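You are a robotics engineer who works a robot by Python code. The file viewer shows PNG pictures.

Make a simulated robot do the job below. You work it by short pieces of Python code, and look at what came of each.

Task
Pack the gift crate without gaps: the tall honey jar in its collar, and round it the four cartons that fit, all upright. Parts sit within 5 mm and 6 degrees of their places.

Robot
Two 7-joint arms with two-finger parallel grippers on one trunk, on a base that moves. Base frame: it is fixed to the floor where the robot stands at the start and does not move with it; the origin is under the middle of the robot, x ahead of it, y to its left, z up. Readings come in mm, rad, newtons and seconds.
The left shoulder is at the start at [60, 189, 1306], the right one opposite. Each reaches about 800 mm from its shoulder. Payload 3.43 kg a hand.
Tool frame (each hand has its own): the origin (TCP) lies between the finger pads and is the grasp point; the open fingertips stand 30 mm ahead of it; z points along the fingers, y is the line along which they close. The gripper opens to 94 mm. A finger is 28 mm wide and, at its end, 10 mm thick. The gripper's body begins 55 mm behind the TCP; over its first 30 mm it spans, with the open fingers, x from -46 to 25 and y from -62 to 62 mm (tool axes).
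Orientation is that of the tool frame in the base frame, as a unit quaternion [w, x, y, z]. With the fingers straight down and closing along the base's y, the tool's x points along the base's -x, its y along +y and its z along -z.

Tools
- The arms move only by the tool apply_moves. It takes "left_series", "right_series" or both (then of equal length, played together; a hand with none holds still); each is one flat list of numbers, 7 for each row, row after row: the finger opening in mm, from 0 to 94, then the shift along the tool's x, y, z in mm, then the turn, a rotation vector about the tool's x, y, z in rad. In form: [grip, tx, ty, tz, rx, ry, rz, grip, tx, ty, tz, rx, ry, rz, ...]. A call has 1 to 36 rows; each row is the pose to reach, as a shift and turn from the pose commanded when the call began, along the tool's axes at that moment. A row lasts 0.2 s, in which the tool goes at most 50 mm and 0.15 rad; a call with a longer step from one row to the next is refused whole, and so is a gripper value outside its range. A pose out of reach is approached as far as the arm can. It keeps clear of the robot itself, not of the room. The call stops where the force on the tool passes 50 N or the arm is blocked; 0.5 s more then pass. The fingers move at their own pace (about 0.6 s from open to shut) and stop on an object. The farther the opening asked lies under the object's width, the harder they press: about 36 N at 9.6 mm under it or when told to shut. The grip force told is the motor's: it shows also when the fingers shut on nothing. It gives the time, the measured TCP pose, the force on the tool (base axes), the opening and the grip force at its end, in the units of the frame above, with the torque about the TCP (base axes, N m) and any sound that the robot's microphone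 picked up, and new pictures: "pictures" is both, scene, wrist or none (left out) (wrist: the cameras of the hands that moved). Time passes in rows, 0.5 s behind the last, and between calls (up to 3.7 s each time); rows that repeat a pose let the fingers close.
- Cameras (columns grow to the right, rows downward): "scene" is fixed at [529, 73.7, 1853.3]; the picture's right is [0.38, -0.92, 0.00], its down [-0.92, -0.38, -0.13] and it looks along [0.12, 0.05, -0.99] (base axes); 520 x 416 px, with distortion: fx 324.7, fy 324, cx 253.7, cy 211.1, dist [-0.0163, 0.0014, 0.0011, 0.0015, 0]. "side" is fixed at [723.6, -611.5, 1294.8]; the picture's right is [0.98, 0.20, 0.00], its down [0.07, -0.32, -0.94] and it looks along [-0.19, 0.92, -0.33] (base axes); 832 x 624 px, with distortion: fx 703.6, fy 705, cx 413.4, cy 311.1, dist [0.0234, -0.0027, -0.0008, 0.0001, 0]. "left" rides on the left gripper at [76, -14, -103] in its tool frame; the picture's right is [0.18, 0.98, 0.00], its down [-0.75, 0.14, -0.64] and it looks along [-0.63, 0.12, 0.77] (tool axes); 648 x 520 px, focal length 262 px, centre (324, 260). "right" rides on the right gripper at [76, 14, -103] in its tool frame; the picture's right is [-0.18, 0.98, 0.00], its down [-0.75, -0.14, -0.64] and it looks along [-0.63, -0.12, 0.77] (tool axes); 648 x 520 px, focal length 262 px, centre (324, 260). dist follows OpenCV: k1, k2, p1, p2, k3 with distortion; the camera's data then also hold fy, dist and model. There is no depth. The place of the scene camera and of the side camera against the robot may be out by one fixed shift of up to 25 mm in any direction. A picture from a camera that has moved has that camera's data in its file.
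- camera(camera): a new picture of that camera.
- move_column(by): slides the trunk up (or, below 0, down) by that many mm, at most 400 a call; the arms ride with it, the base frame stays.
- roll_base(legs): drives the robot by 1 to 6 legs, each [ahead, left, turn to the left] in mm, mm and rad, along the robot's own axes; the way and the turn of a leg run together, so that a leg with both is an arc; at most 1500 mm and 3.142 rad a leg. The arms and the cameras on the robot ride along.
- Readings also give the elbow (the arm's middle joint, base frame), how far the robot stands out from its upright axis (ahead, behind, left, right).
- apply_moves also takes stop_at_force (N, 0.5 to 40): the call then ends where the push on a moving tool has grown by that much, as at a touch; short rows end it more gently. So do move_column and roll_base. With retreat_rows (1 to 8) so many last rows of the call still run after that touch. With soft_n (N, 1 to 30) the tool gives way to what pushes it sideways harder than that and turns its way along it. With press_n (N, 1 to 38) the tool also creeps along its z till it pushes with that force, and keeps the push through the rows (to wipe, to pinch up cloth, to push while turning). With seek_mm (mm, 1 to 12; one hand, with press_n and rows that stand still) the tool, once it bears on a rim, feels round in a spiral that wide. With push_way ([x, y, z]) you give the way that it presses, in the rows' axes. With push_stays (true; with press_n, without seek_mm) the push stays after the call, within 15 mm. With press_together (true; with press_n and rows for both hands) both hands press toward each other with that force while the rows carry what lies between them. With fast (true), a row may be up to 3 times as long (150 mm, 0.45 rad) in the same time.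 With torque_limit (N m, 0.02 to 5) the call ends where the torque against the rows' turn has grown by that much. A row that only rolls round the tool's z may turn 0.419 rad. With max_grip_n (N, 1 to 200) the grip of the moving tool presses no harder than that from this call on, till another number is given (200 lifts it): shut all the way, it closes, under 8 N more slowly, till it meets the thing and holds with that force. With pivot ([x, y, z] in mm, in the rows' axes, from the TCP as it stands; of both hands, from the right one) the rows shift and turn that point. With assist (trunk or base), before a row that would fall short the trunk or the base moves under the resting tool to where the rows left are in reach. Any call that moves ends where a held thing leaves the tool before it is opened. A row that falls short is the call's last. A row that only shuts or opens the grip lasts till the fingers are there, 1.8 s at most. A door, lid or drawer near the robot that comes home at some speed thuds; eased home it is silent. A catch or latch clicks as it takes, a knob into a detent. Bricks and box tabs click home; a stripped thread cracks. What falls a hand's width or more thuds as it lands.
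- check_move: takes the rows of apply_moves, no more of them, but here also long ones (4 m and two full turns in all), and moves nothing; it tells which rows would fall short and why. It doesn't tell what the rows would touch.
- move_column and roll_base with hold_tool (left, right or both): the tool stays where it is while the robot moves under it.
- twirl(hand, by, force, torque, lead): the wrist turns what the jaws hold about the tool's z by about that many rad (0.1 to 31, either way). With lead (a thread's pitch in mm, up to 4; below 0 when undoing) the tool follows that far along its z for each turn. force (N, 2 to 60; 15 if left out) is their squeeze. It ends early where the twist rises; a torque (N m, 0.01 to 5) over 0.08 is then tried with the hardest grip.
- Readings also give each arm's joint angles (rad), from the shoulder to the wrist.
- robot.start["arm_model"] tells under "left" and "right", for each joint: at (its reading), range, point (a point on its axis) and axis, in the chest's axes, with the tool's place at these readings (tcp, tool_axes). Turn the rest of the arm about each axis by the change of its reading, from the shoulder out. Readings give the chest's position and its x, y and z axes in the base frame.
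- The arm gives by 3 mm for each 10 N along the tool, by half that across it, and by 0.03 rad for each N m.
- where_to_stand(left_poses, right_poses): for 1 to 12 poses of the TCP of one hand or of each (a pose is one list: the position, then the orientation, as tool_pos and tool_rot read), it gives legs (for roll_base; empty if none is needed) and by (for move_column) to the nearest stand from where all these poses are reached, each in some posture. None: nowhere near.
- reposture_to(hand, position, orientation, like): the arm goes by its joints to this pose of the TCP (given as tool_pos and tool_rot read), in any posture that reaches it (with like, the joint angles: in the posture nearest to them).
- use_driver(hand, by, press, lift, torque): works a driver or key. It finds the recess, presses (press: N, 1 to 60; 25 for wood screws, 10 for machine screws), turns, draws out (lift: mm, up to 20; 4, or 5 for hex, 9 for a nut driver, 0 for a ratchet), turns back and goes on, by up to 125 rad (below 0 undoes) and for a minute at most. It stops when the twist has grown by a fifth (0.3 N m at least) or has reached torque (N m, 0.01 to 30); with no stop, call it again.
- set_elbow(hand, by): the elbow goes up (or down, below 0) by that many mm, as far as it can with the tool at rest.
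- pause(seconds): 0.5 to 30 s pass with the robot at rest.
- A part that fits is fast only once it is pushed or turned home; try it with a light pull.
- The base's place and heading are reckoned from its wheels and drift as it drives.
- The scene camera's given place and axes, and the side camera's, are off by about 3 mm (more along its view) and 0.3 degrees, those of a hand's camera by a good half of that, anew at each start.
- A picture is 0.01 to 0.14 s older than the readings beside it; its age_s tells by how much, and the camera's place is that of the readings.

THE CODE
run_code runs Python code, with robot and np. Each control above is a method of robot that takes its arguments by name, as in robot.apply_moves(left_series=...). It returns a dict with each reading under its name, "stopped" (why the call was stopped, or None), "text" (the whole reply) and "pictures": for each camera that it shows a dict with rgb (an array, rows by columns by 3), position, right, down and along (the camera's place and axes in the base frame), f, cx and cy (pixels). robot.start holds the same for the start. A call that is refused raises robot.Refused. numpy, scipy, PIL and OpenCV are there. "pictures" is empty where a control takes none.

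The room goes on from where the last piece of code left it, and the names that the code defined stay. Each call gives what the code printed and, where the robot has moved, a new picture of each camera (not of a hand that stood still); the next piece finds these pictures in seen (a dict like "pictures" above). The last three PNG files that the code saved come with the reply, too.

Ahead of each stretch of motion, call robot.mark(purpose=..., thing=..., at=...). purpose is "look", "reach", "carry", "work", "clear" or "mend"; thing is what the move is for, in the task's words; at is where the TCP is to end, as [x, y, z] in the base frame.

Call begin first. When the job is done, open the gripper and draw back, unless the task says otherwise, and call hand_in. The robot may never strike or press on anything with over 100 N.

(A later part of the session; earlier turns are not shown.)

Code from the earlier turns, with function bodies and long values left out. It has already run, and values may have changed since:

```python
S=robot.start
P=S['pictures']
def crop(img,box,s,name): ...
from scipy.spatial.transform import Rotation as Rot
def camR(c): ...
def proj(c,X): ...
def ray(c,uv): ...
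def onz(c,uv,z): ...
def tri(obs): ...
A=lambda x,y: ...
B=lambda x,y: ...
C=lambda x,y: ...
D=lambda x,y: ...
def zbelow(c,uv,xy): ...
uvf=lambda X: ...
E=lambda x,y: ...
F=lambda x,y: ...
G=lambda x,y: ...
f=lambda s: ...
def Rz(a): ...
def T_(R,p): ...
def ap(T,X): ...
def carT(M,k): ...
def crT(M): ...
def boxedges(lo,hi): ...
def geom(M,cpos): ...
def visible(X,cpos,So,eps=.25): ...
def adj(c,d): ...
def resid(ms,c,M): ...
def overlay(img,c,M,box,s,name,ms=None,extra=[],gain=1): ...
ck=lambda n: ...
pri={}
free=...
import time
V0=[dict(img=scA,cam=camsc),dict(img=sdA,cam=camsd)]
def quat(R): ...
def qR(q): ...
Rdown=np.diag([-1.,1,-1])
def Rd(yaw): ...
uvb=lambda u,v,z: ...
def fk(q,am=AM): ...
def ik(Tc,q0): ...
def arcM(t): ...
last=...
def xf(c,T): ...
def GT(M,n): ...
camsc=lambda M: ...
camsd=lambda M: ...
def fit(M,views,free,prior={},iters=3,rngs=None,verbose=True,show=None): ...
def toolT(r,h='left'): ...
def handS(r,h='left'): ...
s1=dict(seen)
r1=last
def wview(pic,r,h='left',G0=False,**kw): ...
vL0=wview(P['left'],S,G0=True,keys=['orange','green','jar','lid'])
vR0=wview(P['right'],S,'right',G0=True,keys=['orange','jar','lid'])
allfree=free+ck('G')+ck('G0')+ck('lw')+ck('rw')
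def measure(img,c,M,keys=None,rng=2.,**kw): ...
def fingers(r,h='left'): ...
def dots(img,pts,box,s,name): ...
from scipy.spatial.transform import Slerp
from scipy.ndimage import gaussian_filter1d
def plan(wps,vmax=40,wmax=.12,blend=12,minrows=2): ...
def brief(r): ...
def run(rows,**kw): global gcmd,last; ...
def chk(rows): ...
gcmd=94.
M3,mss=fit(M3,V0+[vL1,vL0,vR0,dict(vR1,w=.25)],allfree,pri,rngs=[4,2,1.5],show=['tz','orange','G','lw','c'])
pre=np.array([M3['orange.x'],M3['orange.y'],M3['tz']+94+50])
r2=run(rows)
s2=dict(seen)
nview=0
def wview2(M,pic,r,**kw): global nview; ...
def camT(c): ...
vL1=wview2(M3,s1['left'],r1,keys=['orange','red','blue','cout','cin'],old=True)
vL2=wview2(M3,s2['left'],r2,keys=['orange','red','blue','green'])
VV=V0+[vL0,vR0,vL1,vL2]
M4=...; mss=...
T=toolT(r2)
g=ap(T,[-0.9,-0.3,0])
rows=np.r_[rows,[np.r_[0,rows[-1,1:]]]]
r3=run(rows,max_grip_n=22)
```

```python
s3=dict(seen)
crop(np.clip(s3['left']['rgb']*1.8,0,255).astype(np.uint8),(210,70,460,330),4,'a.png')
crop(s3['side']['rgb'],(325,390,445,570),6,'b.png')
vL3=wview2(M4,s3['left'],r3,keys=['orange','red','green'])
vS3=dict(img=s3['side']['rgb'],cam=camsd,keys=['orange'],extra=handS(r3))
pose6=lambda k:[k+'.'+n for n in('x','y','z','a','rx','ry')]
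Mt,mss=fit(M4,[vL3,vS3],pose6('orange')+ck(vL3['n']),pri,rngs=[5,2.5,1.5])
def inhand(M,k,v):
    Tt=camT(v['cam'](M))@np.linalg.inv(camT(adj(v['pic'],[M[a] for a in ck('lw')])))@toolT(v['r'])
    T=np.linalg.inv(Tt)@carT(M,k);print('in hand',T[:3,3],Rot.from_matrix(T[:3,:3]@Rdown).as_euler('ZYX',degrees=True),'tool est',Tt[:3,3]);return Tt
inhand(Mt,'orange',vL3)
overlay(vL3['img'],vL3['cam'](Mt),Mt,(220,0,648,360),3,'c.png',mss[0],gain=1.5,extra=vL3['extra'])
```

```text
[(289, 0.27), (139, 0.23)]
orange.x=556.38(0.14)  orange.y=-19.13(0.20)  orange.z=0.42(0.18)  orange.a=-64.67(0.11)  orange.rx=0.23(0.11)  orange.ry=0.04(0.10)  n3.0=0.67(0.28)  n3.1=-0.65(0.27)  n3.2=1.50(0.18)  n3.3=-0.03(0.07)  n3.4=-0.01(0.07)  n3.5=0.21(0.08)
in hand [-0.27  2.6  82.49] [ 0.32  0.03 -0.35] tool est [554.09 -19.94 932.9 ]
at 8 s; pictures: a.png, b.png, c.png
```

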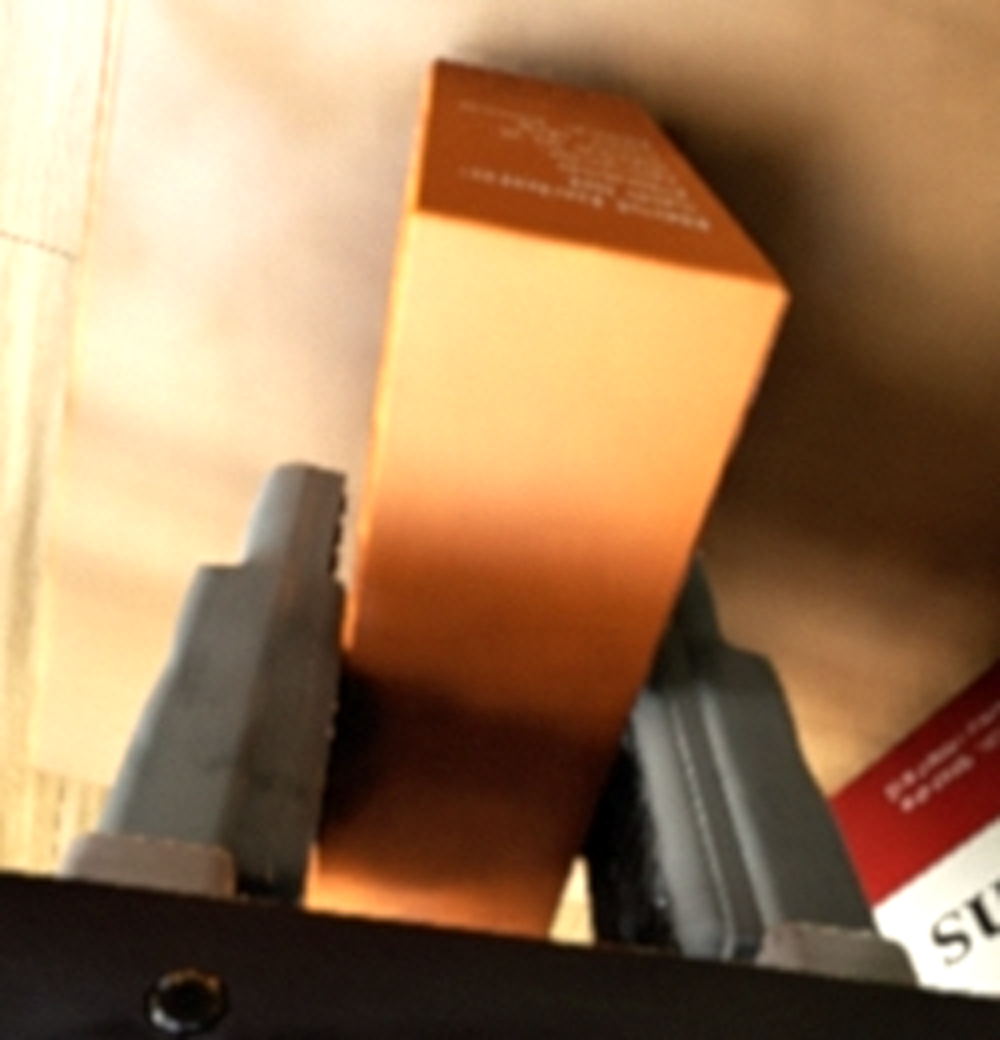

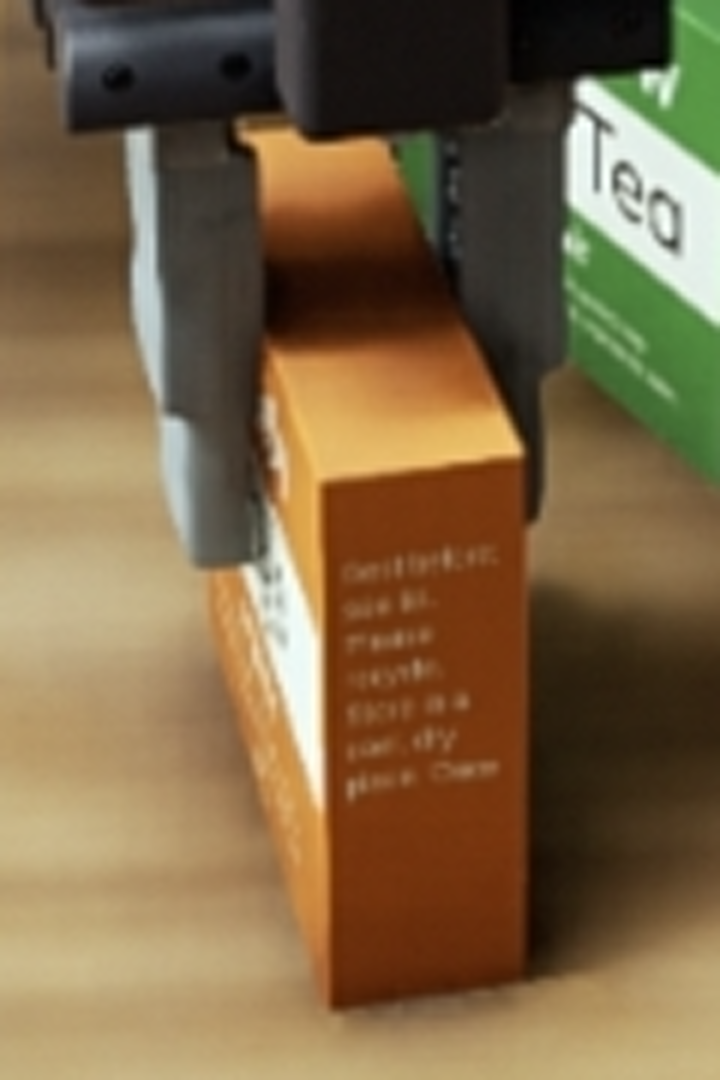

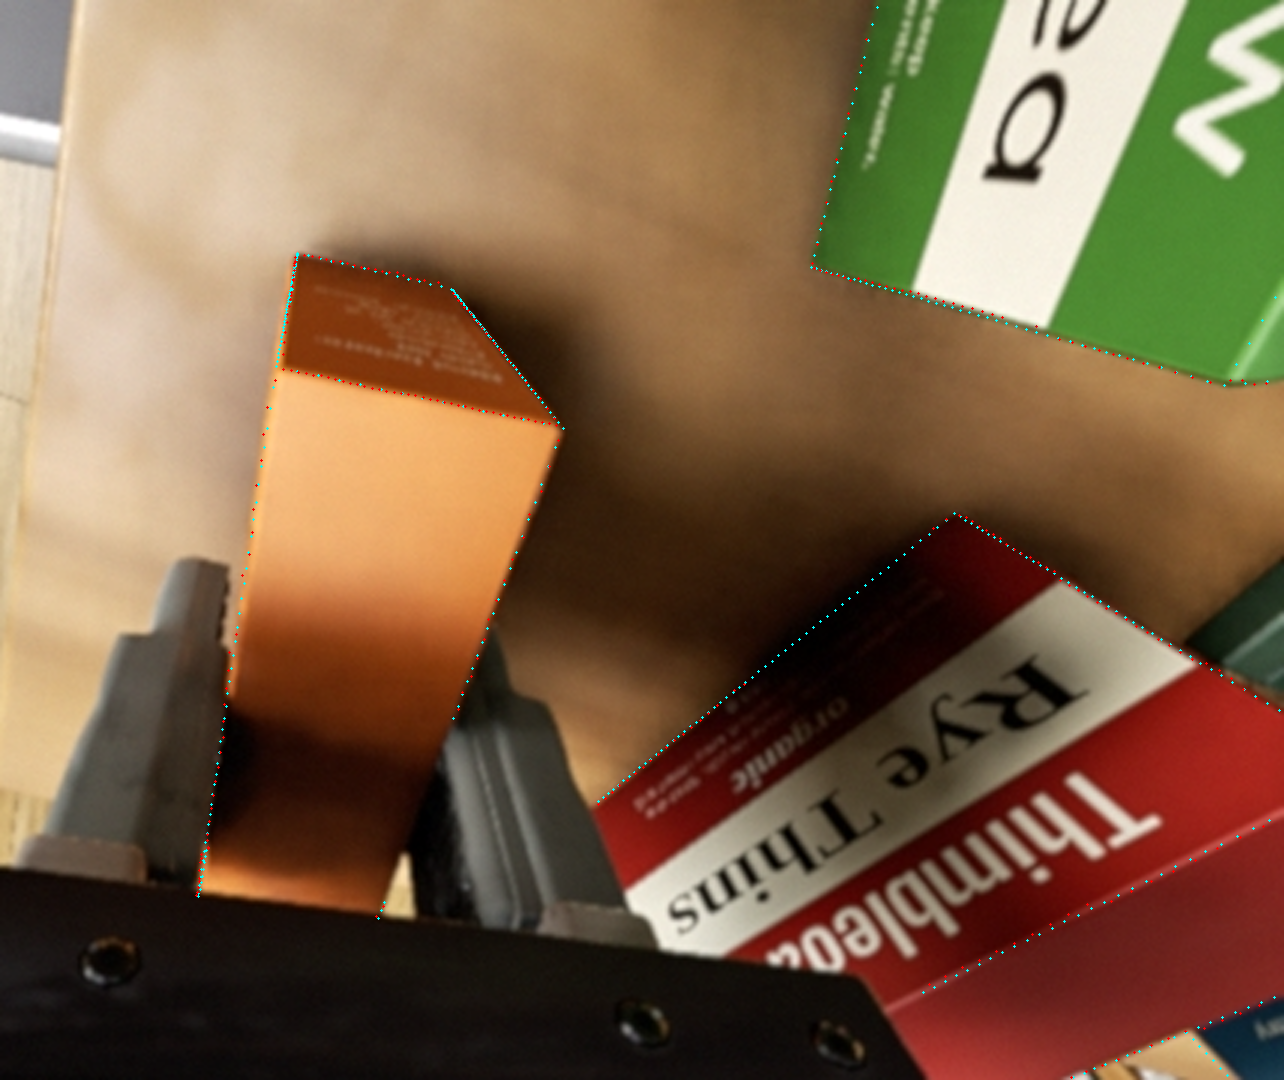

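```python
cmd=T_(Rd(-64.55),[554.3,-19.6,932.7])
def plan(wps,vmax=40,wmax=.12,blend=12,minrows=2,T0=None,g0=None):
    T0=cmd if T0 is None else T0
    ps=[T0[:3,3]]+[np.array(w[0],float) for w in wps];Rs=[T0[:3,:3]]+[w[1] for w in wps];gs=[gcmd if g0 is None else g0]+[w[2] for w in wps]
    d=[max(np.linalg.norm(ps[i+1]-ps[i]),Rot.from_matrix(Rs[i].T@Rs[i+1]).magnitude()*vmax/wmax,1e-3) for i in range(len(wps))]
    s=np.r_[0,np.cumsum(d)];N=max(int(s[-1]),8);ss=np.linspace(0,s[-1],N+1)
    X=np.stack([np.interp(ss,s,np.array(ps)[:,i]) for i in range(3)],1)
    Rv=(Rot.from_matrix(cmd[:3,:3].T)*Slerp(s,Rot.from_matrix(Rs))(ss)).as_rotvec()
    Y=np.c_[(X-cmd[:3,3])@cmd[:3,:3],Rv]
    if len(wps)>1 and blend:
        Z=np.r_[2*Y[0]-Y[:0:-1],Y,2*Y[-1]-Y[-2::-1]];Y=gaussian_filter1d(Z,blend,axis=0,mode='nearest')[N:2*N+1]
    n=minrows
    while True:
        w=np.minimum(1,np.minimum(np.arange(1,n+1),np.arange(n,0,-1))/2.5)
        if s[-1]*w.max()/w.sum()<=vmax: break
        n+=1
    t=np.cumsum(w)/w.sum()*s[-1]
    return np.c_[np.interp(t,s,gs),np.stack([np.interp(t,ss,Y[:,i]) for i in range(6)],1)]
ypr=lambda T:Rot.from_matrix(T[:3,:3]@Rdown).as_euler('ZYX',degrees=True)
def run(rows,**kw):
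    global last,gcmd,cmd
    rows=np.array(rows)
    last=robot.apply_moves(left_series=[float(x) for x in np.ravel(rows)],**kw);gcmd=float(rows[-1][0]);brief(last)
    cmd=cmd@T_(Rot.from_rotvec(rows[-1,4:]).as_matrix(),rows[-1,1:4]);print(' cmd',cmd[:3,3],ypr(cmd))
    if last['stopped']: print(last['text'])
    return last
def slots(M):
    U,V=M['c.U']/2,M['c.V']/2;u0,u1=M['k.u']-M['k.U']/2,M['k.u']+M['k.U']/2;v0,v1=M['k.v']-M['k.V']/2,M['k.v']+M['k.V']/2
    return {'orange':(-U,u0,v0,V),'purple':(u0,U,v1,V),'green':(u1,U,-V,v1),'blue':(-U,u1,-V,v0)}
def slotc(M,k,z=0): s=slots(M)[k];return ap(crT(M),[(s[0]+s[1])/2,(s[2]+s[3])/2,z])
Ro=Rd(M4['c.a']-90);p=slotc(M4,'orange',M4['c.H']+12)-Ro@np.array([-.3,2.4,82.5])
p0=cmd[:3,3]
rows=plan([([p0[0],p0[1],1050],cmd[:3,:3],0),([p0[0]+30,p0[1]+35,1062],cmd[:3,:3],0),([p[0]-12,p[1]-15,1058],Ro,0),(p+[0,0,35],Ro,0),(p,Ro,0)])
if 'every row' in chk(rows):
    robot.mark(purpose='carry',thing='orange carton',at=[float(p[0]),float(p[1]),940.]);r4=run(rows)
```

```text
14 every row is in reach
t 11.5 stop None pos [753.6, 237.0, 998.9] ypr [-73.01   0.     0.  ] F [-0.2, 0.4, -1.1] M [0.01, 0.03, 0.01] open 36.5 20.3 
 q [1.457, 0.707, 0.511, 1.564, 0.005, 0.358, -1.642] chest [193.4, 66.7, 1301.8] []
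 cmd [756.06 237.52 995.9 ] [-73.16   0.     0.  ]
at 12 s; pictures: scene, left, side
```

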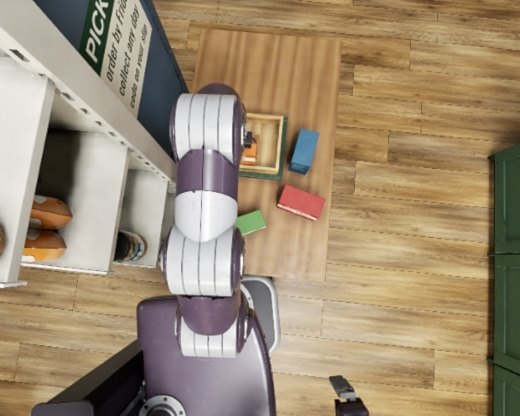

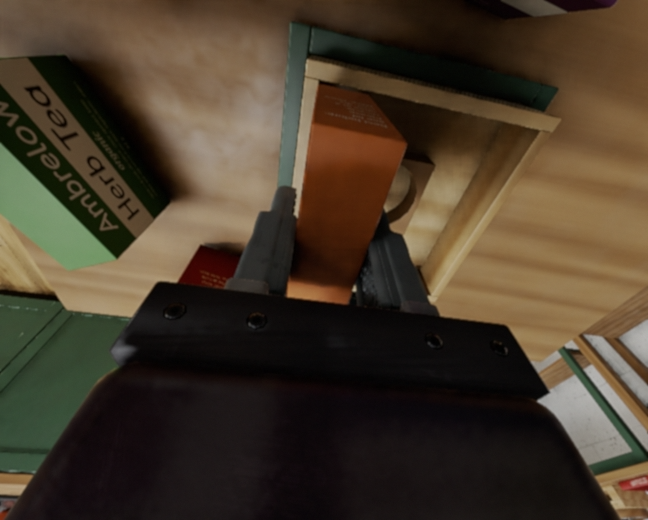

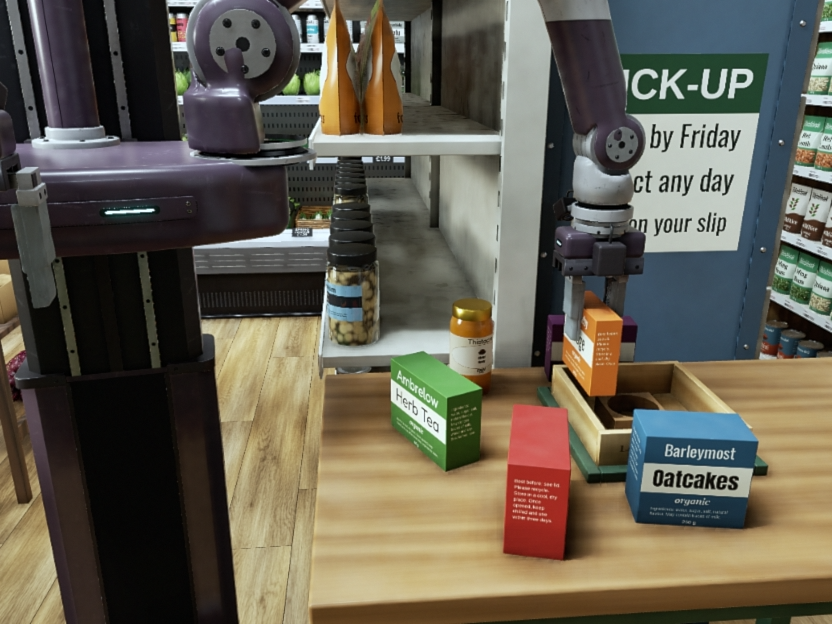

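```python
s4=dict(seen)
def setpose(M,k,T,pre=''):
    e=Rot.from_matrix(T[:3,:3]).as_euler('ZYX',degrees=True)
    for n,x in zip(('x','y','z','a','rx','ry'),(T[0,3],T[1,3],T[2,3]-M['tz'],e[0],e[2],e[1])): M[pre+k+'.'+n]=x
def sub(*pres):
    def f(M):
        m=dict(M)
        for pre in pres: m.update({k[len(pre):]:v for k,v in M.items() if k.startswith(pre)})
        return m
    return f
def gaps(M,k):
    T=np.linalg.inv(crT(M))@carT(M,k);s=slots(M)[k];L_,W_=M[k+'.L']/2,M[k+'.W']/2
    for nm,z in(('bottom',0),('top',M[k+'.H'])):
        c=ap(T,[[a*L_,b*W_,z] for a in(1,-1) for b in(1,-1)]);u=np.sort(c[:,0]);v=np.sort(c[:,1])
        print(k,nm,'u-',u[:2]-s[0],'u+',s[1]-u[2:],'v-',v[:2]-s[2],'v+',s[3]-v[2:],'z',c[:,2].mean().round(1))
    print('  centre',T[:3,3],'slot',np.array([(s[0]+s[1])/2,(s[2]+s[3])/2]),'yaw',round((M[k+'.a']-M['c.a']+45)%90-45,2),'lean uv deg',np.degrees(T[:2,2]))
M5=dict(M4)
for k in ck('n3'): M5[k]=Mt[k]
setpose(M5,'orange',carT(Mt,'orange'),'s3:')
Hin=T_(Rdown,[-.3,2.4,82.5])
setpose(M5,'orange',toolT(r4)@Hin,'s4:')
vL3['sub']=vS3['sub']=sub('s3:');vL3['old']=vS3['old']=vL2['old']=True
vL4=wview2(M5,s4['left'],r4,keys=['orange','green','cout','cin','collar','hole','purple'],sub=sub('s4:'));vL4['img']=vL4['img']*2.
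for n in('n1','n2','n3','n4'):
    for k,s in zip(ck(n),[1,1,1,.15,.15,.15]): pri[k]=(0,s)
vS4=dict(img=s4['side']['rgb'],cam=camsd,keys=['orange'],extra=handS(r4),sub=sub('s4:'))
f4=['s4:'+k for k in pose6('orange')]+ck('n4');f3=['s3:'+k for k in pose6('orange')]+ck('n3')
M5,mss=fit(M5,[vL4,vS4],f4,pri,rngs=[4,2.5,1.5]);gaps(sub('s4:')(M5),'orange')
VV=V0+[vL1,vL2,vL3,vS3,vL4,vS4];FF=free+ck('G')+ck('lw')+ck('n1')+ck('n2')+f3+f4
t0=time.time();M5,mss=fit(M5,VV,FF,pri,rngs=[1.5,1.5],show=['tz','c','k','orange','green','purple','blue','lw','n4']);print(time.time()-t0)
m=sub('s4:')(M5);gaps(m,'orange');inhand(m,'orange',vL4)
overlay(vL4['img'],vL4['cam'](M5),m,(260,0,620,320),4,'a.png',mss[-2],extra=vL4['extra'])
overlay(vS4['img'],camsd(M5),m,(530,280,720,440),7,'b.png',mss[-1],extra=vS4['extra'])
```

```text
[(674, 0.31), (122, 0.17)]
s4:orange.x=756.53(0.11)  s4:orange.y=238.29(0.11)  s4:orange.z=63.98(0.17)  s4:orange.a=-73.41(0.07)  s4:orange.rx=-0.43(0.08)  s4:orange.ry=0.07(0.09)  n4.0=1.16(0.21)  n4.1=-1.65(0.27)  n4.2=2.11(0.09)  n4.3=0.14(0.07)  n4.4=0.29(0.04)  n4.5=0.05(0.02)
orange bottom u- [-0.95 -0.45] u+ [3.   2.49] v- [2.39 2.53] v+ [0.73 0.58] z 64.0
orange top u- [-0.25  0.26] u+ [2.29 1.79] v- [2.27 2.42] v+ [0.84 0.7 ] z 158.7
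  centre [-62.69  29.41  63.98] slot [-60.97  28.51] yaw -0.26 lean uv deg [ 0.43 -0.07]
[(474, 0.17), (1401, 0.19), (478, 0.17), (542, 0.27), (280, 0.25), (140, 0.25), (680, 0.2), (123, 0.17)]
tz=852.55(1.97)  orange.x=554.87(1.40)  orange.y=-18.94(1.56)  orange.a=-64.28(0.14)  orange.L=111.78(0.37)  orange.W=31.49(0.11)  orange.H=94.53(0.31)  green.x=576.02(1.40)  green.y=145.69(1.59)  green.a=-47.73(0.16)  green.L=126.86(0.37)  green.W=47.56(0.19)  green.H=92.26(0.30)  blue.x=851.39(1.50)  blue.y=64.08(1.62)  blue.a=7.00(0.16)  blue.L=103.05(0.32)  blue.W=55.77(0.20)  blue.H=98.08(0.29)  purple.x=763.65(1.56)  purple.y=382.84(1.91)  purple.a=10.98(0.40)  purple.L=118.64(0.49)  purple.W=41.64(0.69)  purple.H=88.07(0.42)  c.x=824.07(1.50)  c.y=227.70(1.69)  c.a=16.86(0.12)  c.U=155.51(0.46)  c.V=171.54(0.50)  c.w=9.06(0.08)  c.H=51.38(0.27)  c.f=7.63(0.33)  k.u=-8.05(0.17)  k.v=8.07(0.31)  k.U=71.76(0.35)  k.V=71.90(0.67)  k.H=30.67(0.30)  k.r=31.04(0.24)  lw.0=0.08(1.09)  lw.1=0.10(1.10)  lw.2=0.24(2.18)  lw.3=-0.00(0.07)  lw.4=0.11(0.08)  lw.5=0.10(0.09)  n4.0=-0.43(0.83)  n4.1=-0.55(0.70)  n4.2=1.23(0.64)  n4.3=0.04(0.09)  n4.4=0.09(0.09)  n4.5=0.02(0.08)
15.948579788208008
orange bottom u- [-0.92 -0.66] u+ [3.26 3.  ] v- [1.21 1.29] v+ [0.64 0.57] z 64.1
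orange top u- [-0.4  -0.14] u+ [2.74 2.48] v- [1.06 1.13] v+ [0.8  0.73] z 158.7
  centre [-62.8   29.27  64.15] slot [-60.84  28.95] yaw -0.13 lean uv deg [ 0.32 -0.1 ]
in hand [ 0.53  2.58 80.95] [0.22 0.15 0.25] tool est [753.24 236.33 997.65]
at 12 s; pictures: a.png, b.png
```

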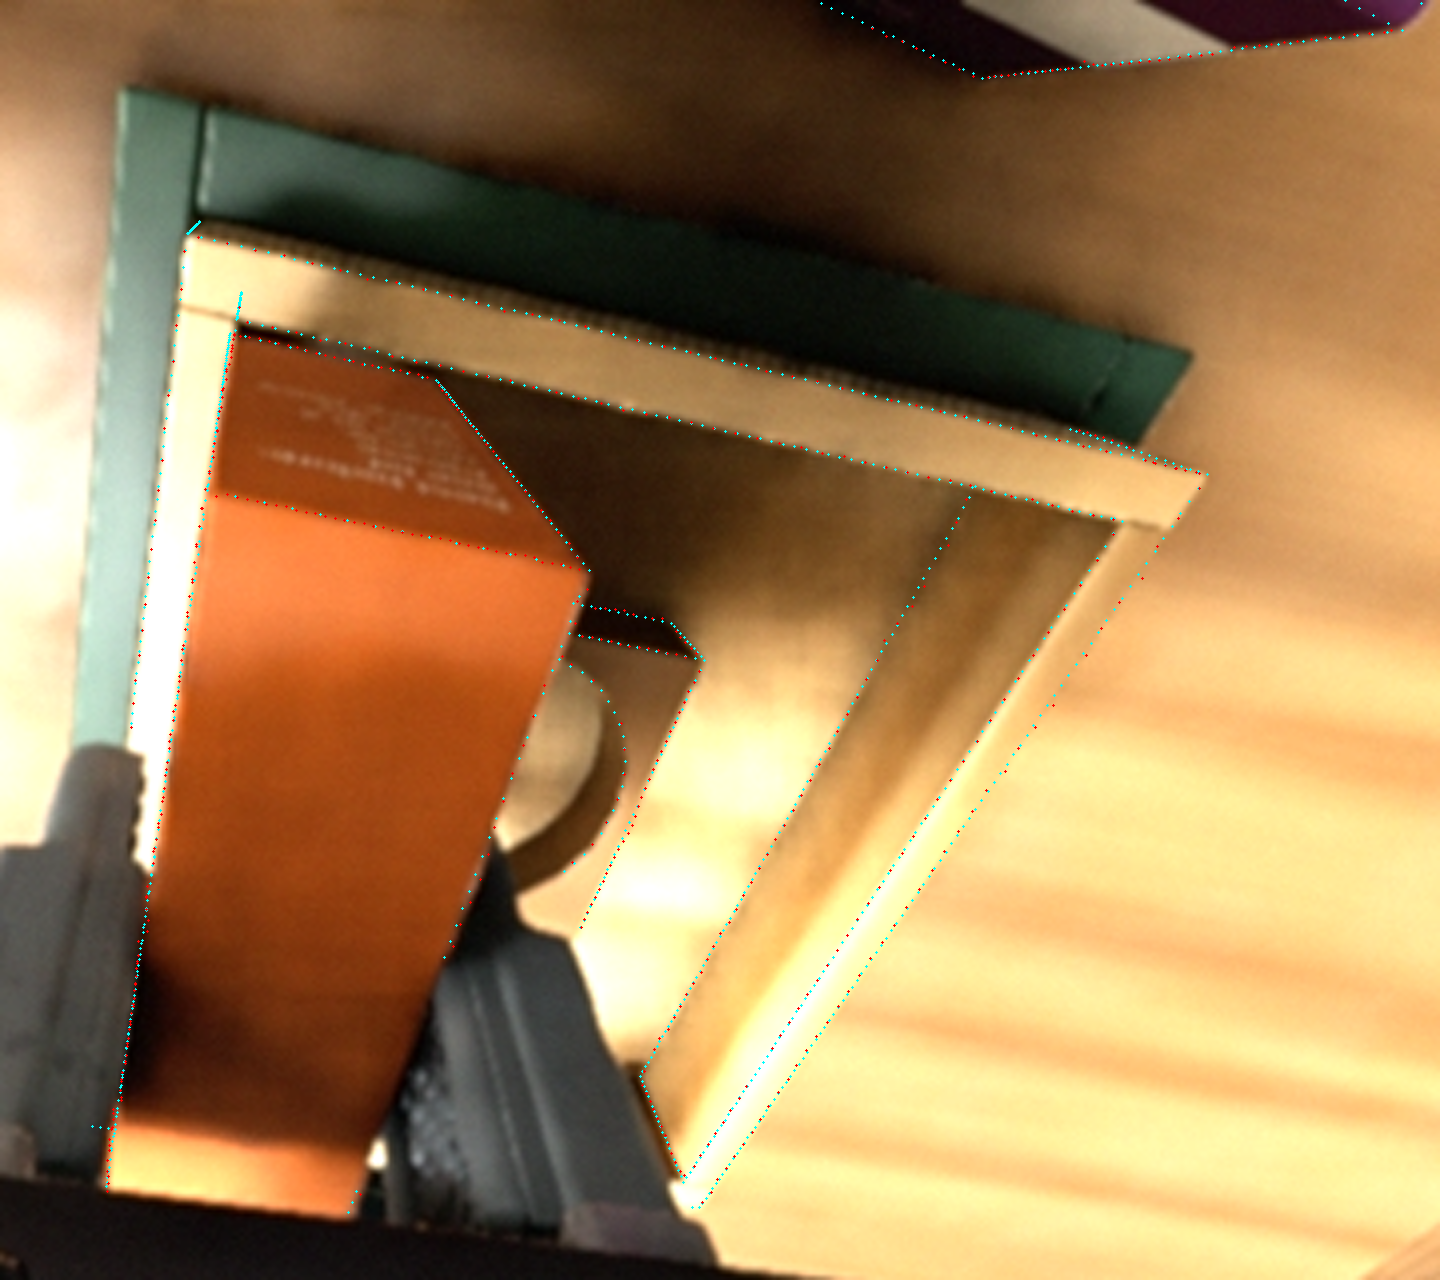

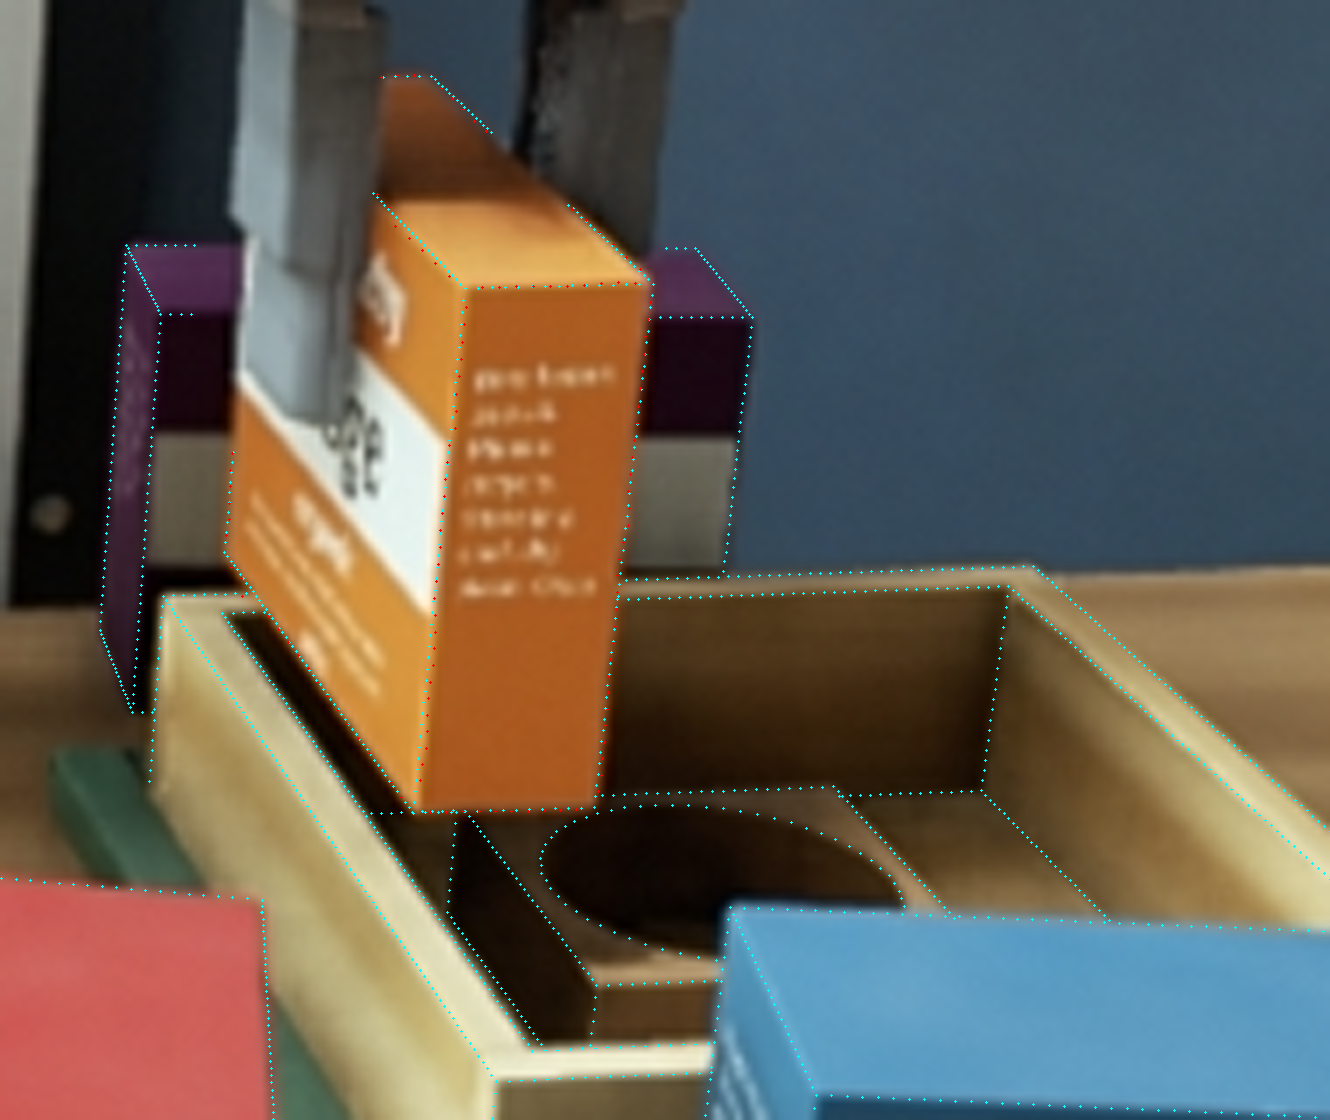

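```python
def insert_rows(m,k,path,a,vmax=5):
    Tc=carT(m,k);w=[]
    for u,v,z in path:
        T=crT(m)@T_(Rz(np.radians(a)),[u,v,z])@np.linalg.inv(Tc)@cmd;w.append((T[:3,3],T[:3,:3],0))
    return plan(w,vmax=vmax,blend=1),w[-1][0]
rows,pe=insert_rows(m,'orange',[(-59.9,27.9,56),(-59.9,27.9,47),(-61.1,29.1,37),(-61.2,29.3,5.)],-90)
robot.mark(purpose='carry',thing='orange carton',at=[float(x) for x in pe])
r5=run(rows,stop_at_force=6)
```

```text
t 15.1 stop stopped in row 14 (left hand): the force on the tool changed by as much as was asked; the commanded pose now lies on the row's line, as far along as the tool got pos [755.8, 238.6, 942.5] ypr [-73.01   0.02   0.41] F [0.2, 0.8, 0.4] M [0.06, 0.03, 0.02] open 36.5 20.4 
 q [1.457, 0.866, 0.536, 1.456, 0.002, 0.278, -1.639] chest [193.3, 66.6, 1301.8] []
 cmd [757.12 238.01 936.76] [-73.02  -0.1    0.32]
time: 15.1
left_tool_pos: [755.8, 238.6, 942.5]
left_tool_rot: [0.002, 0.595, 0.804, 0.003]
left_wrist_force: [0.2, 0.8, 0.4]
left_moment: [0.06, 0.03, 0.02]
left_opening: 36.5
left_finger_force: 20.4
left_joint angles: [1.457, 0.866, 0.536, 1.456, 0.002, 0.278, -1.639]
left_elbow: [648.2, 198.3, 1399.4]
right_tool_pos: [292.7, -201.6, 1150.3]
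right_tool_rot: [-0.001, 0.521, 0.853, -0.001]
right_wrist_force: [-0.3, 0.4, 0.2]
right_moment: [0.01, 0.0, 0.01]
right_opening: 94.3
right_finger_force: 0.1
right_joint angles: [-0.609, 0.204, 0.234, 2.283, 0.002, 0.422, 0.609]
right_elbow: [167.2, -136.4, 1589.8]
left joints allow a turn about the tool's z of: [1.222, -4.538]
trunk travel left (down, up): [-875.0, 115.0]
robot x, y, heading: [192.2, 63.9, -1.096]
stands out: [338.0, 264.0, 634.0, 278.0]
chest position: [193.3, 66.6, 1301.8]
chest axes: [[0.4576, -0.8892, -0.0002], [0.8892, 0.4576, -0.0017], [0.0016, 0.0006, 1.0]]
stopped in row 14 (left hand): the force on the tool changed by as much as was asked; the commanded pose now lies on the row's line, as far along as the tool got
at 15 s; pictures: scene, left, side
```

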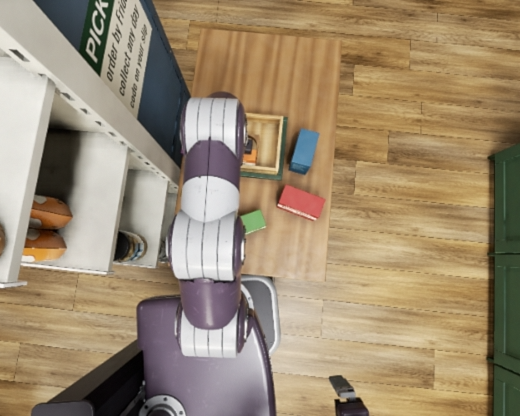

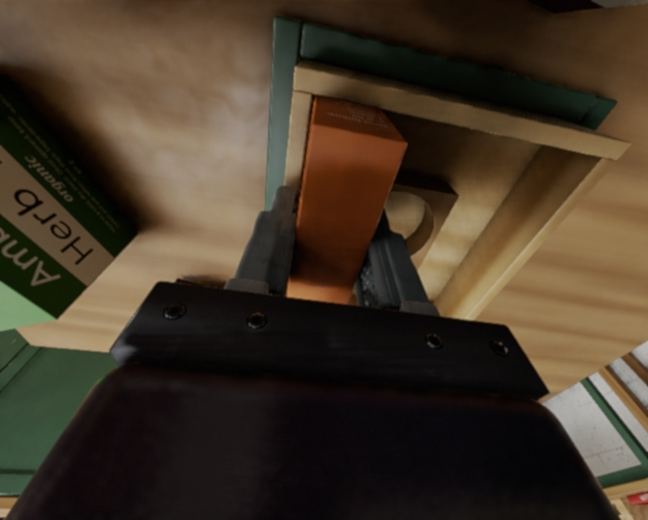

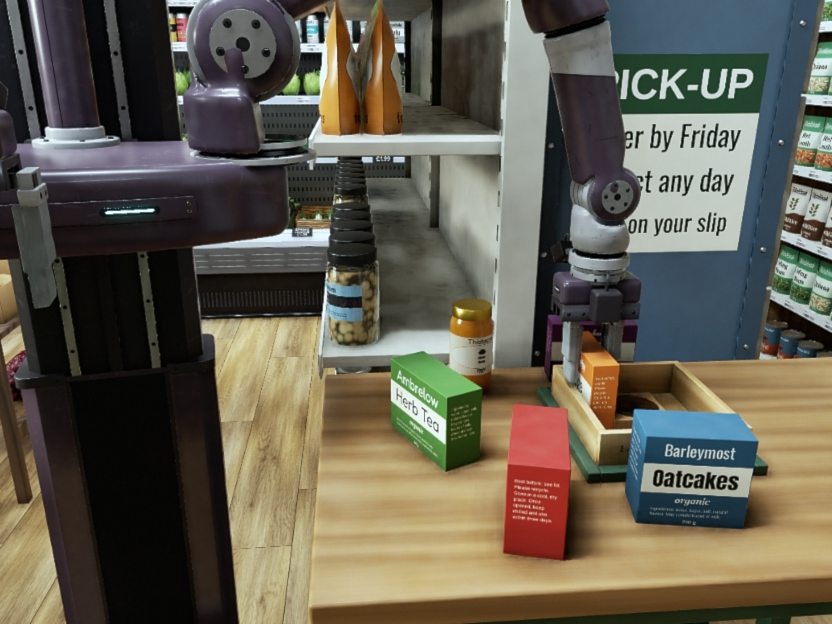

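```python
s5=dict(seen)
def track(M,k,r,s,pre,prev,keys,Hin,gain=2.,skeys=None,rngs=[4,2.5,1.5]):
    M=dict(M);setpose(M,k,toolT(r)@Hin,pre);sb=sub(*prev,pre)
    vL=wview2(M,s['left'],r,keys=keys,sub=sb);vL['img']=vL['img']*gain
    for kk,x in zip(ck(vL['n']),[1,1,1,.15,.15,.15]): pri[kk]=(0,x)
    vS=dict(img=s['side']['rgb']*1.5,cam=camsd,keys=skeys or [k],extra=handS(r),sub=sb)
    fr=[pre+x for x in pose6(k)]+ck(vL['n'])
    M,mss=fit(M,[vL,vS],fr,pri,rngs=rngs);m=sb(M)
    return M,m,vL,vS,fr,mss
Hin=np.linalg.inv(toolT(r4))@carT(m,'orange')
M6,m,vL5,vS5,f5,mss=track(M5,'orange',r5,s5,'s5:',[],['orange','green','cout','cin','collar','hole','purple'],Hin)
gaps(m,'orange');inhand(m,'orange',vL5)
overlay(vL5['img'],vL5['cam'](M6),m,(260,0,640,320),3,'a.png',mss[0],extra=vL5['extra'])
```

```text
[(525, 0.22), (70, 0.26)]
s5:orange.x=756.74(0.25)  s5:orange.y=238.71(0.29)  s5:orange.z=8.32(0.24)  s5:orange.a=-73.01(0.11)  s5:orange.rx=-0.39(0.19)  s5:orange.ry=0.41(0.17)  n5.0=-0.80(0.16)  n5.1=0.35(0.20)  n5.2=1.58(0.07)  n5.3=-0.03(0.06)  n5.4=-0.04(0.03)  n5.5=0.01(0.02)
orange bottom u- [0.64 0.88] u+ [1.69 1.45] v- [2.02 2.09] v+ [-0.16 -0.23] z 8.3
orange top u- [1.29 1.53] u+ [1.05 0.81] v- [1.35 1.42] v+ [0.51 0.45] z 102.8
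  centre [-61.25  30.07   8.32] slot [-60.84  28.95] yaw 0.12 lean uv deg [ 0.39 -0.41]
in hand [ 1.09  0.78 80.6 ] [0.05 0.35 0.82] tool est [755.76 237.18 941.47]
at 15 s; pictures: a.png
```

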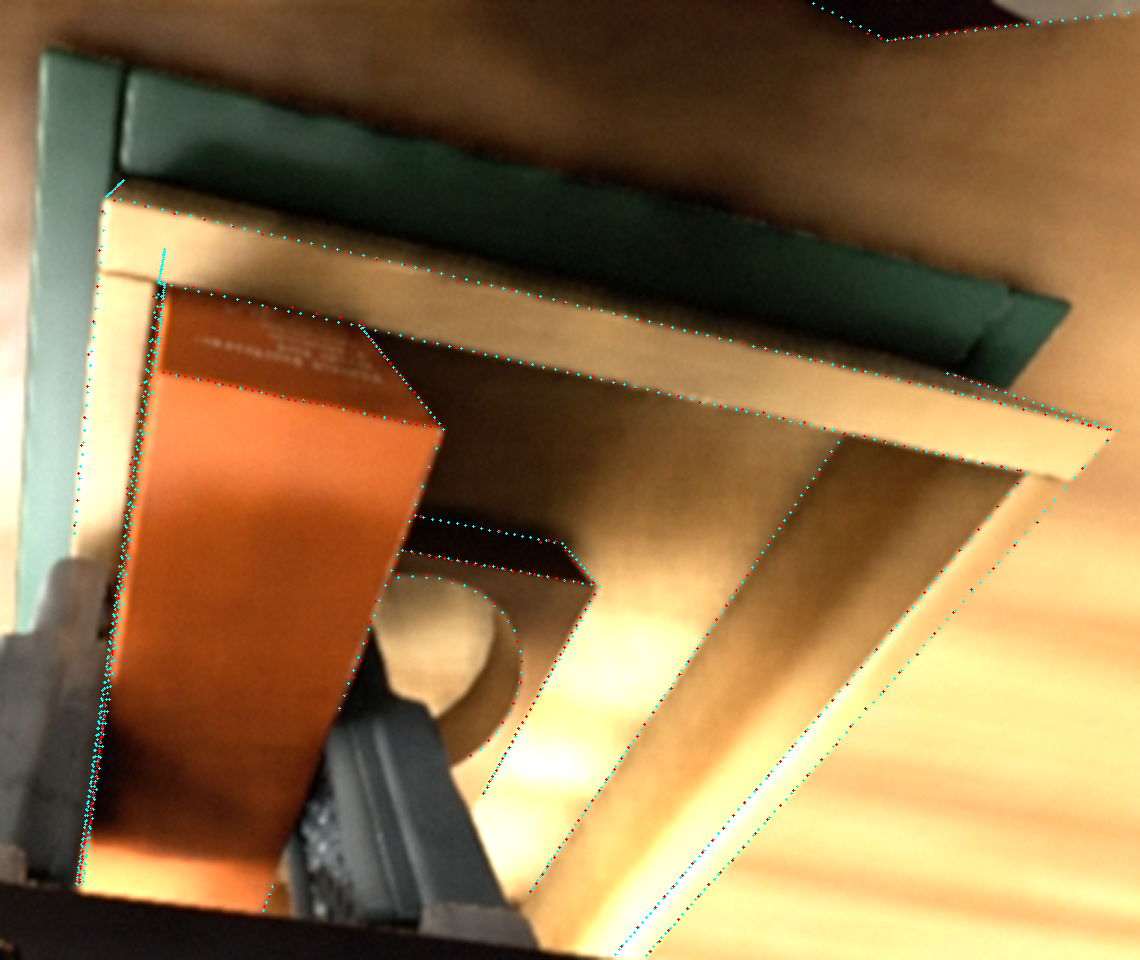

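```python
cmd[:3,3]=[755.8,237.9,941.5]
def release_and_reach(M,name,nxt,xy,yaw,zpre,gopen,gnext,zclear):
    p0=cmd[:3,3].copy();R0=cmd[:3,:3].copy();pre=np.array([*xy,zpre]);d=pre-p0;d[2]=0;d/=np.linalg.norm(d)
    up=np.array([p0[0],p0[1],zclear])
    robot.mark(purpose='clear',thing=name,at=[float(x) for x in up])
    rows=np.r_[[[gopen,0,0,0,0,0,0]],plan([(up,R0,gopen)],vmax=28,g0=gopen)]
    r=run(rows)
    if r['stopped']: return r
    rows=plan([(up+d*25+[0,0,10],R0,gopen),(np.array([*xy,max(zclear+10,zpre+12)])-d*12,Rd(yaw),gnext),(pre,Rd(yaw),gnext)],wmax=.14,blend=8)
    if 'every row' in chk(rows):
        robot.mark(purpose='reach',thing=nxt,at=[float(xy[0]),float(xy[1]),float(zpre-55)]);return run(rows)
xy=np.array([M6['purple.x'],M6['purple.y']])-(Rd(11)@[0,2.3,0])[:2]
r6=release_and_reach(M6,'orange carton','purple carton',xy,11,990,54,70,1000)
```

```text
t 16.8 stop None pos [756.9, 236.7, 999.0] ypr [-73.17   0.11   0.34] F [-0.7, 0.5, 0.2] M [0.02, 0.01, -0.02] open 53.5 0.0 
 q [1.456, 0.703, 0.515, 1.557, 0.002, 0.36, -1.637] chest [193.3, 66.5, 1301.8] []
 cmd [ 755.8  237.9 1000. ] [-73.02  -0.1    0.32]
14 every row is in reach
t 20.1 stop None pos [764.0, 381.1, 990.7] ypr [11.02 -0.22 -0.14] F [-0.1, 1.8, -0.3] M [0.01, -0.02, 0.0] open 69.4 0.0 
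 q [1.74, 0.941, 0.37, 1.243, 0.005, 0.583, -0.457] chest [193.0, 66.3, 1302.6] []
 cmd [764.09 380.58 990.  ] [11.  0.  0.]
at 20 s; pictures: scene, left, side
```

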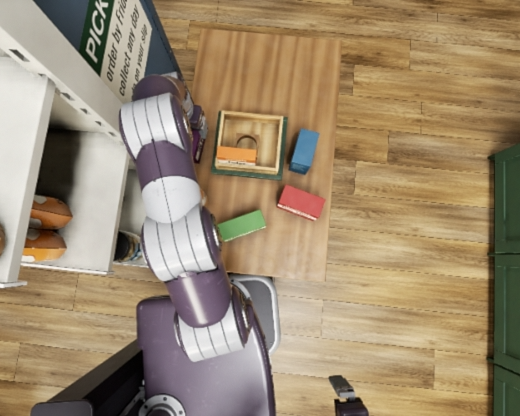

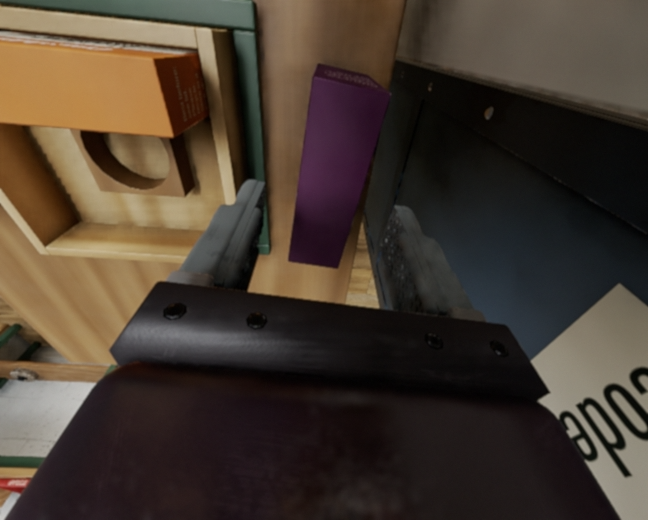

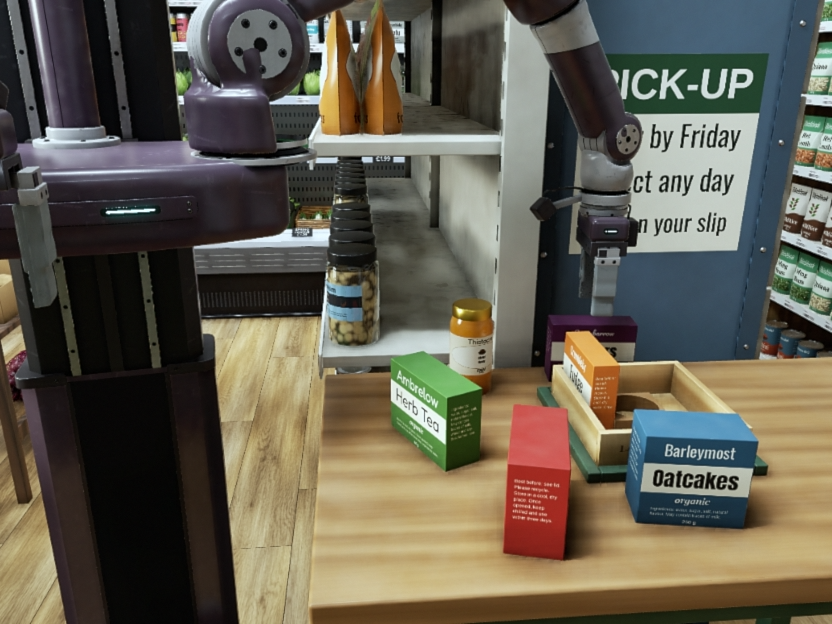

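```python
s6=dict(seen)
def mkviews(M,r,s,pres,keys,skeys,gain=2.):
    sb=sub(*pres);vL=wview2(M,s['left'],r,keys=keys,sub=sb);vL['img']=vL['img']*gain
    for kk,x in zip(ck(vL['n']),[1,1,1,.15,.15,.15]): pri[kk]=(0,x)
    return vL,dict(img=s['side']['rgb']*1.5,cam=camsd,keys=skeys,extra=handS(r),sub=sb)
def seat(M,k,m,pre):
    setpose(M,k,carT(m,k),pre);M[pre+k+'.rx']=M[pre+k+'.ry']=0.;M[pre+k+'.z']=7.8
    return [pre+k+'.'+n for n in 'xyza']
M7=dict(M6);fo=seat(M7,'orange',m,'O:')
vL6,vS6=mkviews(M7,r6,s6,['O:'],['orange','purple','cout','cin','collar','hole'],['orange'])
for v in(vL4,vS4,vL5,vS5): v['old']=True
M7,mss=fit(M7,[vL6,vS6],fo+ck(vL6['n'])+['purple.y','purple.W','purple.a'],pri,rngs=[4,2.5],verbose=False)
VV+=[vL5,vS5,vL6,vS6];FF+=f5+fo+ck(vL6['n'])
M7,mss=fit(M7,VV,FF,pri,rngs=[1.5,1.5],show=['tz','c','k','orange','purple','lw',vL6['n']])
m=sub('O:')(M7);gaps(m,'orange');Tt=inhand(m,'purple',vL6)
overlay(vL6['img'],vL6['cam'](M7),m,(0,0,440,300),3,'a.png',mss[-2],extra=vL6['extra'],gain=.8)
```

```text
[(464, 0.16), (1397, 0.21), (478, 0.17), (535, 0.25), (273, 0.26), (142, 0.24), (666, 0.21), (122, 0.18), (527, 0.21), (71, 0.26), (612, 0.16), (110, 0.24)]
tz=852.12(1.75)  orange.x=554.66(0.88)  orange.y=-19.64(0.95)  orange.a=-64.27(0.12)  orange.L=112.08(0.32)  orange.W=31.57(0.09)  orange.H=94.67(0.27)  purple.x=763.64(0.91)  purple.y=381.81(0.88)  purple.a=10.88(0.13)  purple.L=118.57(0.35)  purple.W=39.30(0.16)  purple.H=88.23(0.35)  c.x=824.14(0.95)  c.y=227.54(0.87)  c.a=16.98(0.10)  c.U=155.72(0.36)  c.V=171.68(0.41)  c.w=9.12(0.05)  c.H=51.29(0.25)  c.f=7.58(0.27)  k.u=-8.13(0.13)  k.v=8.13(0.13)  k.U=71.78(0.29)  k.V=71.60(0.24)  k.H=30.49(0.25)  k.r=31.14(0.14)  lw.0=-0.60(0.70)  lw.1=0.28(0.98)  lw.2=0.86(1.46)  lw.3=0.00(0.06)  lw.4=0.08(0.07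)  lw.5=0.12(0.08)  n6.0=-0.21(0.89)  n6.1=0.24(0.75)  n6.2=0.42(0.68)  n6.3=0.04(0.08)  n6.4=-0.03(0.08)  n6.5=0.00(0.07)
orange bottom u- [1.67 2.09] u+ [0.6  0.18] v- [1.03 1.15] v+ [0.4  0.28] z 7.7
orange top u- [1.67 2.09] u+ [0.6  0.18] v- [1.03 1.15] v+ [0.4  0.28] z 102.3
  centre [-60.19  29.46   7.67] slot [-60.94  29.09] yaw -0.21 lean uv deg [0. 0.]
in hand [  1.37   1.05 138.46] [ 0.16  0.25 -0.1 ] tool est [764.54 381.17 990.58]
at 20 s; pictures: a.png
```

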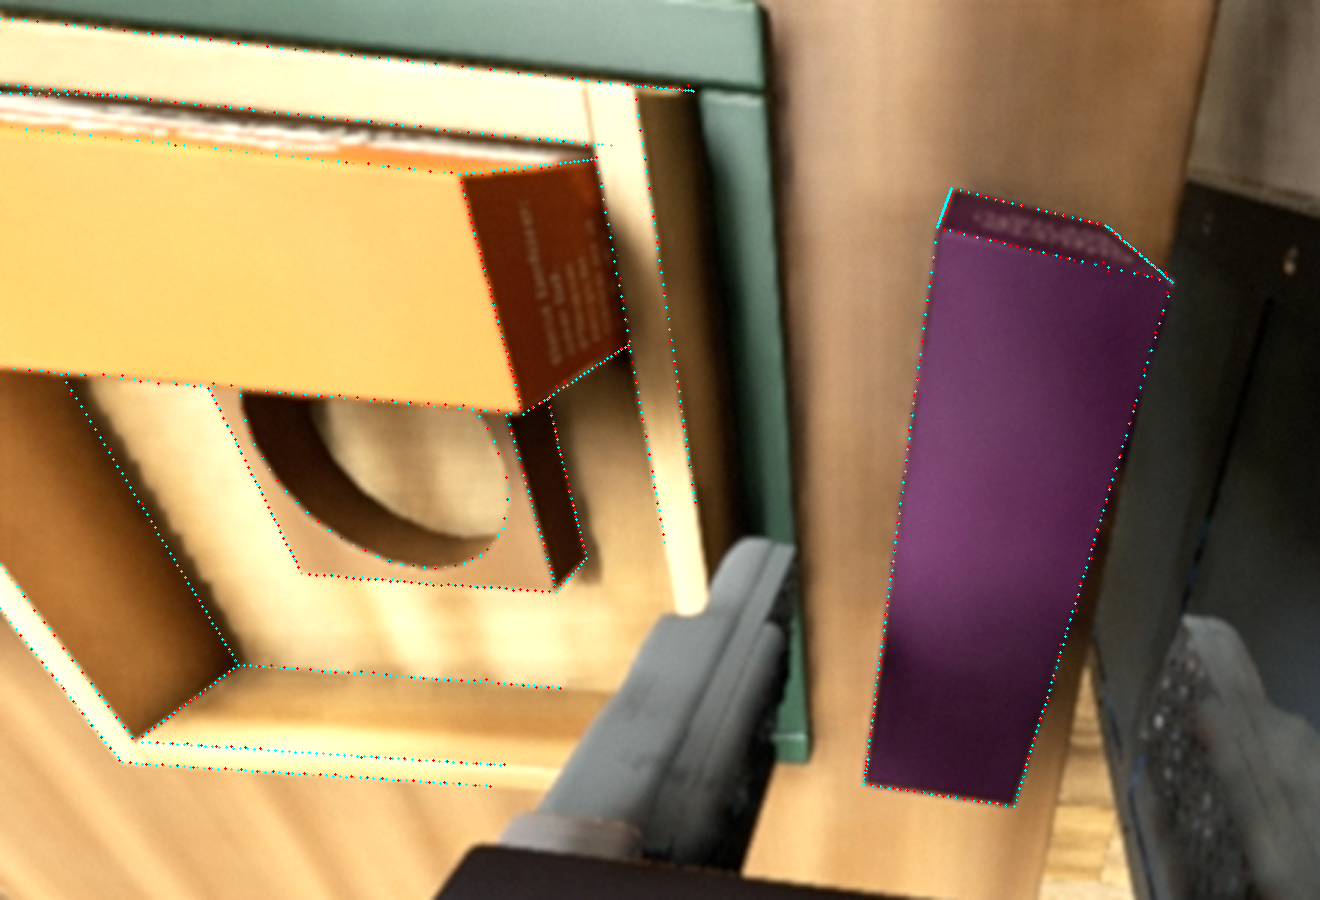

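```python
inhand(sub('s3:')(M7),'orange',vL3);inhand(sub('s4:')(M7),'orange',vL4)
def grasp(m,k,Tt,hin,name,gmid,force=22):
    Tg=carT(m,k)@np.linalg.inv(T_(Rdown,hin));T=cmd@np.linalg.inv(Tt)@Tg
    robot.mark(purpose='reach',thing=name,at=[float(x) for x in Tg[:3,3]])
    rows=plan([(T[:3,3],T[:3,:3],gmid)],vmax=22);rows=np.r_[rows,[np.r_[0,rows[-1,1:]]]];print(rows[-1])
    return run(rows,max_grip_n=force)
r7=grasp(m,'purple',Tt,[0,1.5,78.5],'purple carton',64)
```

```text
in hand [-1.42  1.84 81.54] [ 0.2  -0.07 -0.38] tool est [553.64 -19.53 934.05]
in hand [-0.32  2.16 81.56] [0.18 0.14 0.22] tool est [753.26 236.9  997.88]
[ 0.    1.02 -0.59 59.97 -0.    0.    0.  ]
t 22.6 stop None pos [762.7, 380.3, 930.6] ypr [11.02  0.1   0.13] F [-0.6, 0.2, 0.3] M [-0.07, -0.03, 0.01] open 44.3 21.0 
 q [1.737, 1.108, 0.375, 1.131, -0.007, 0.527, -0.445] chest [192.7, 65.9, 1302.6] []
 cmd [763.2  379.8  930.03] [10.84  0.25  0.1 ]
at 23 s; pictures: scene, left, side
```

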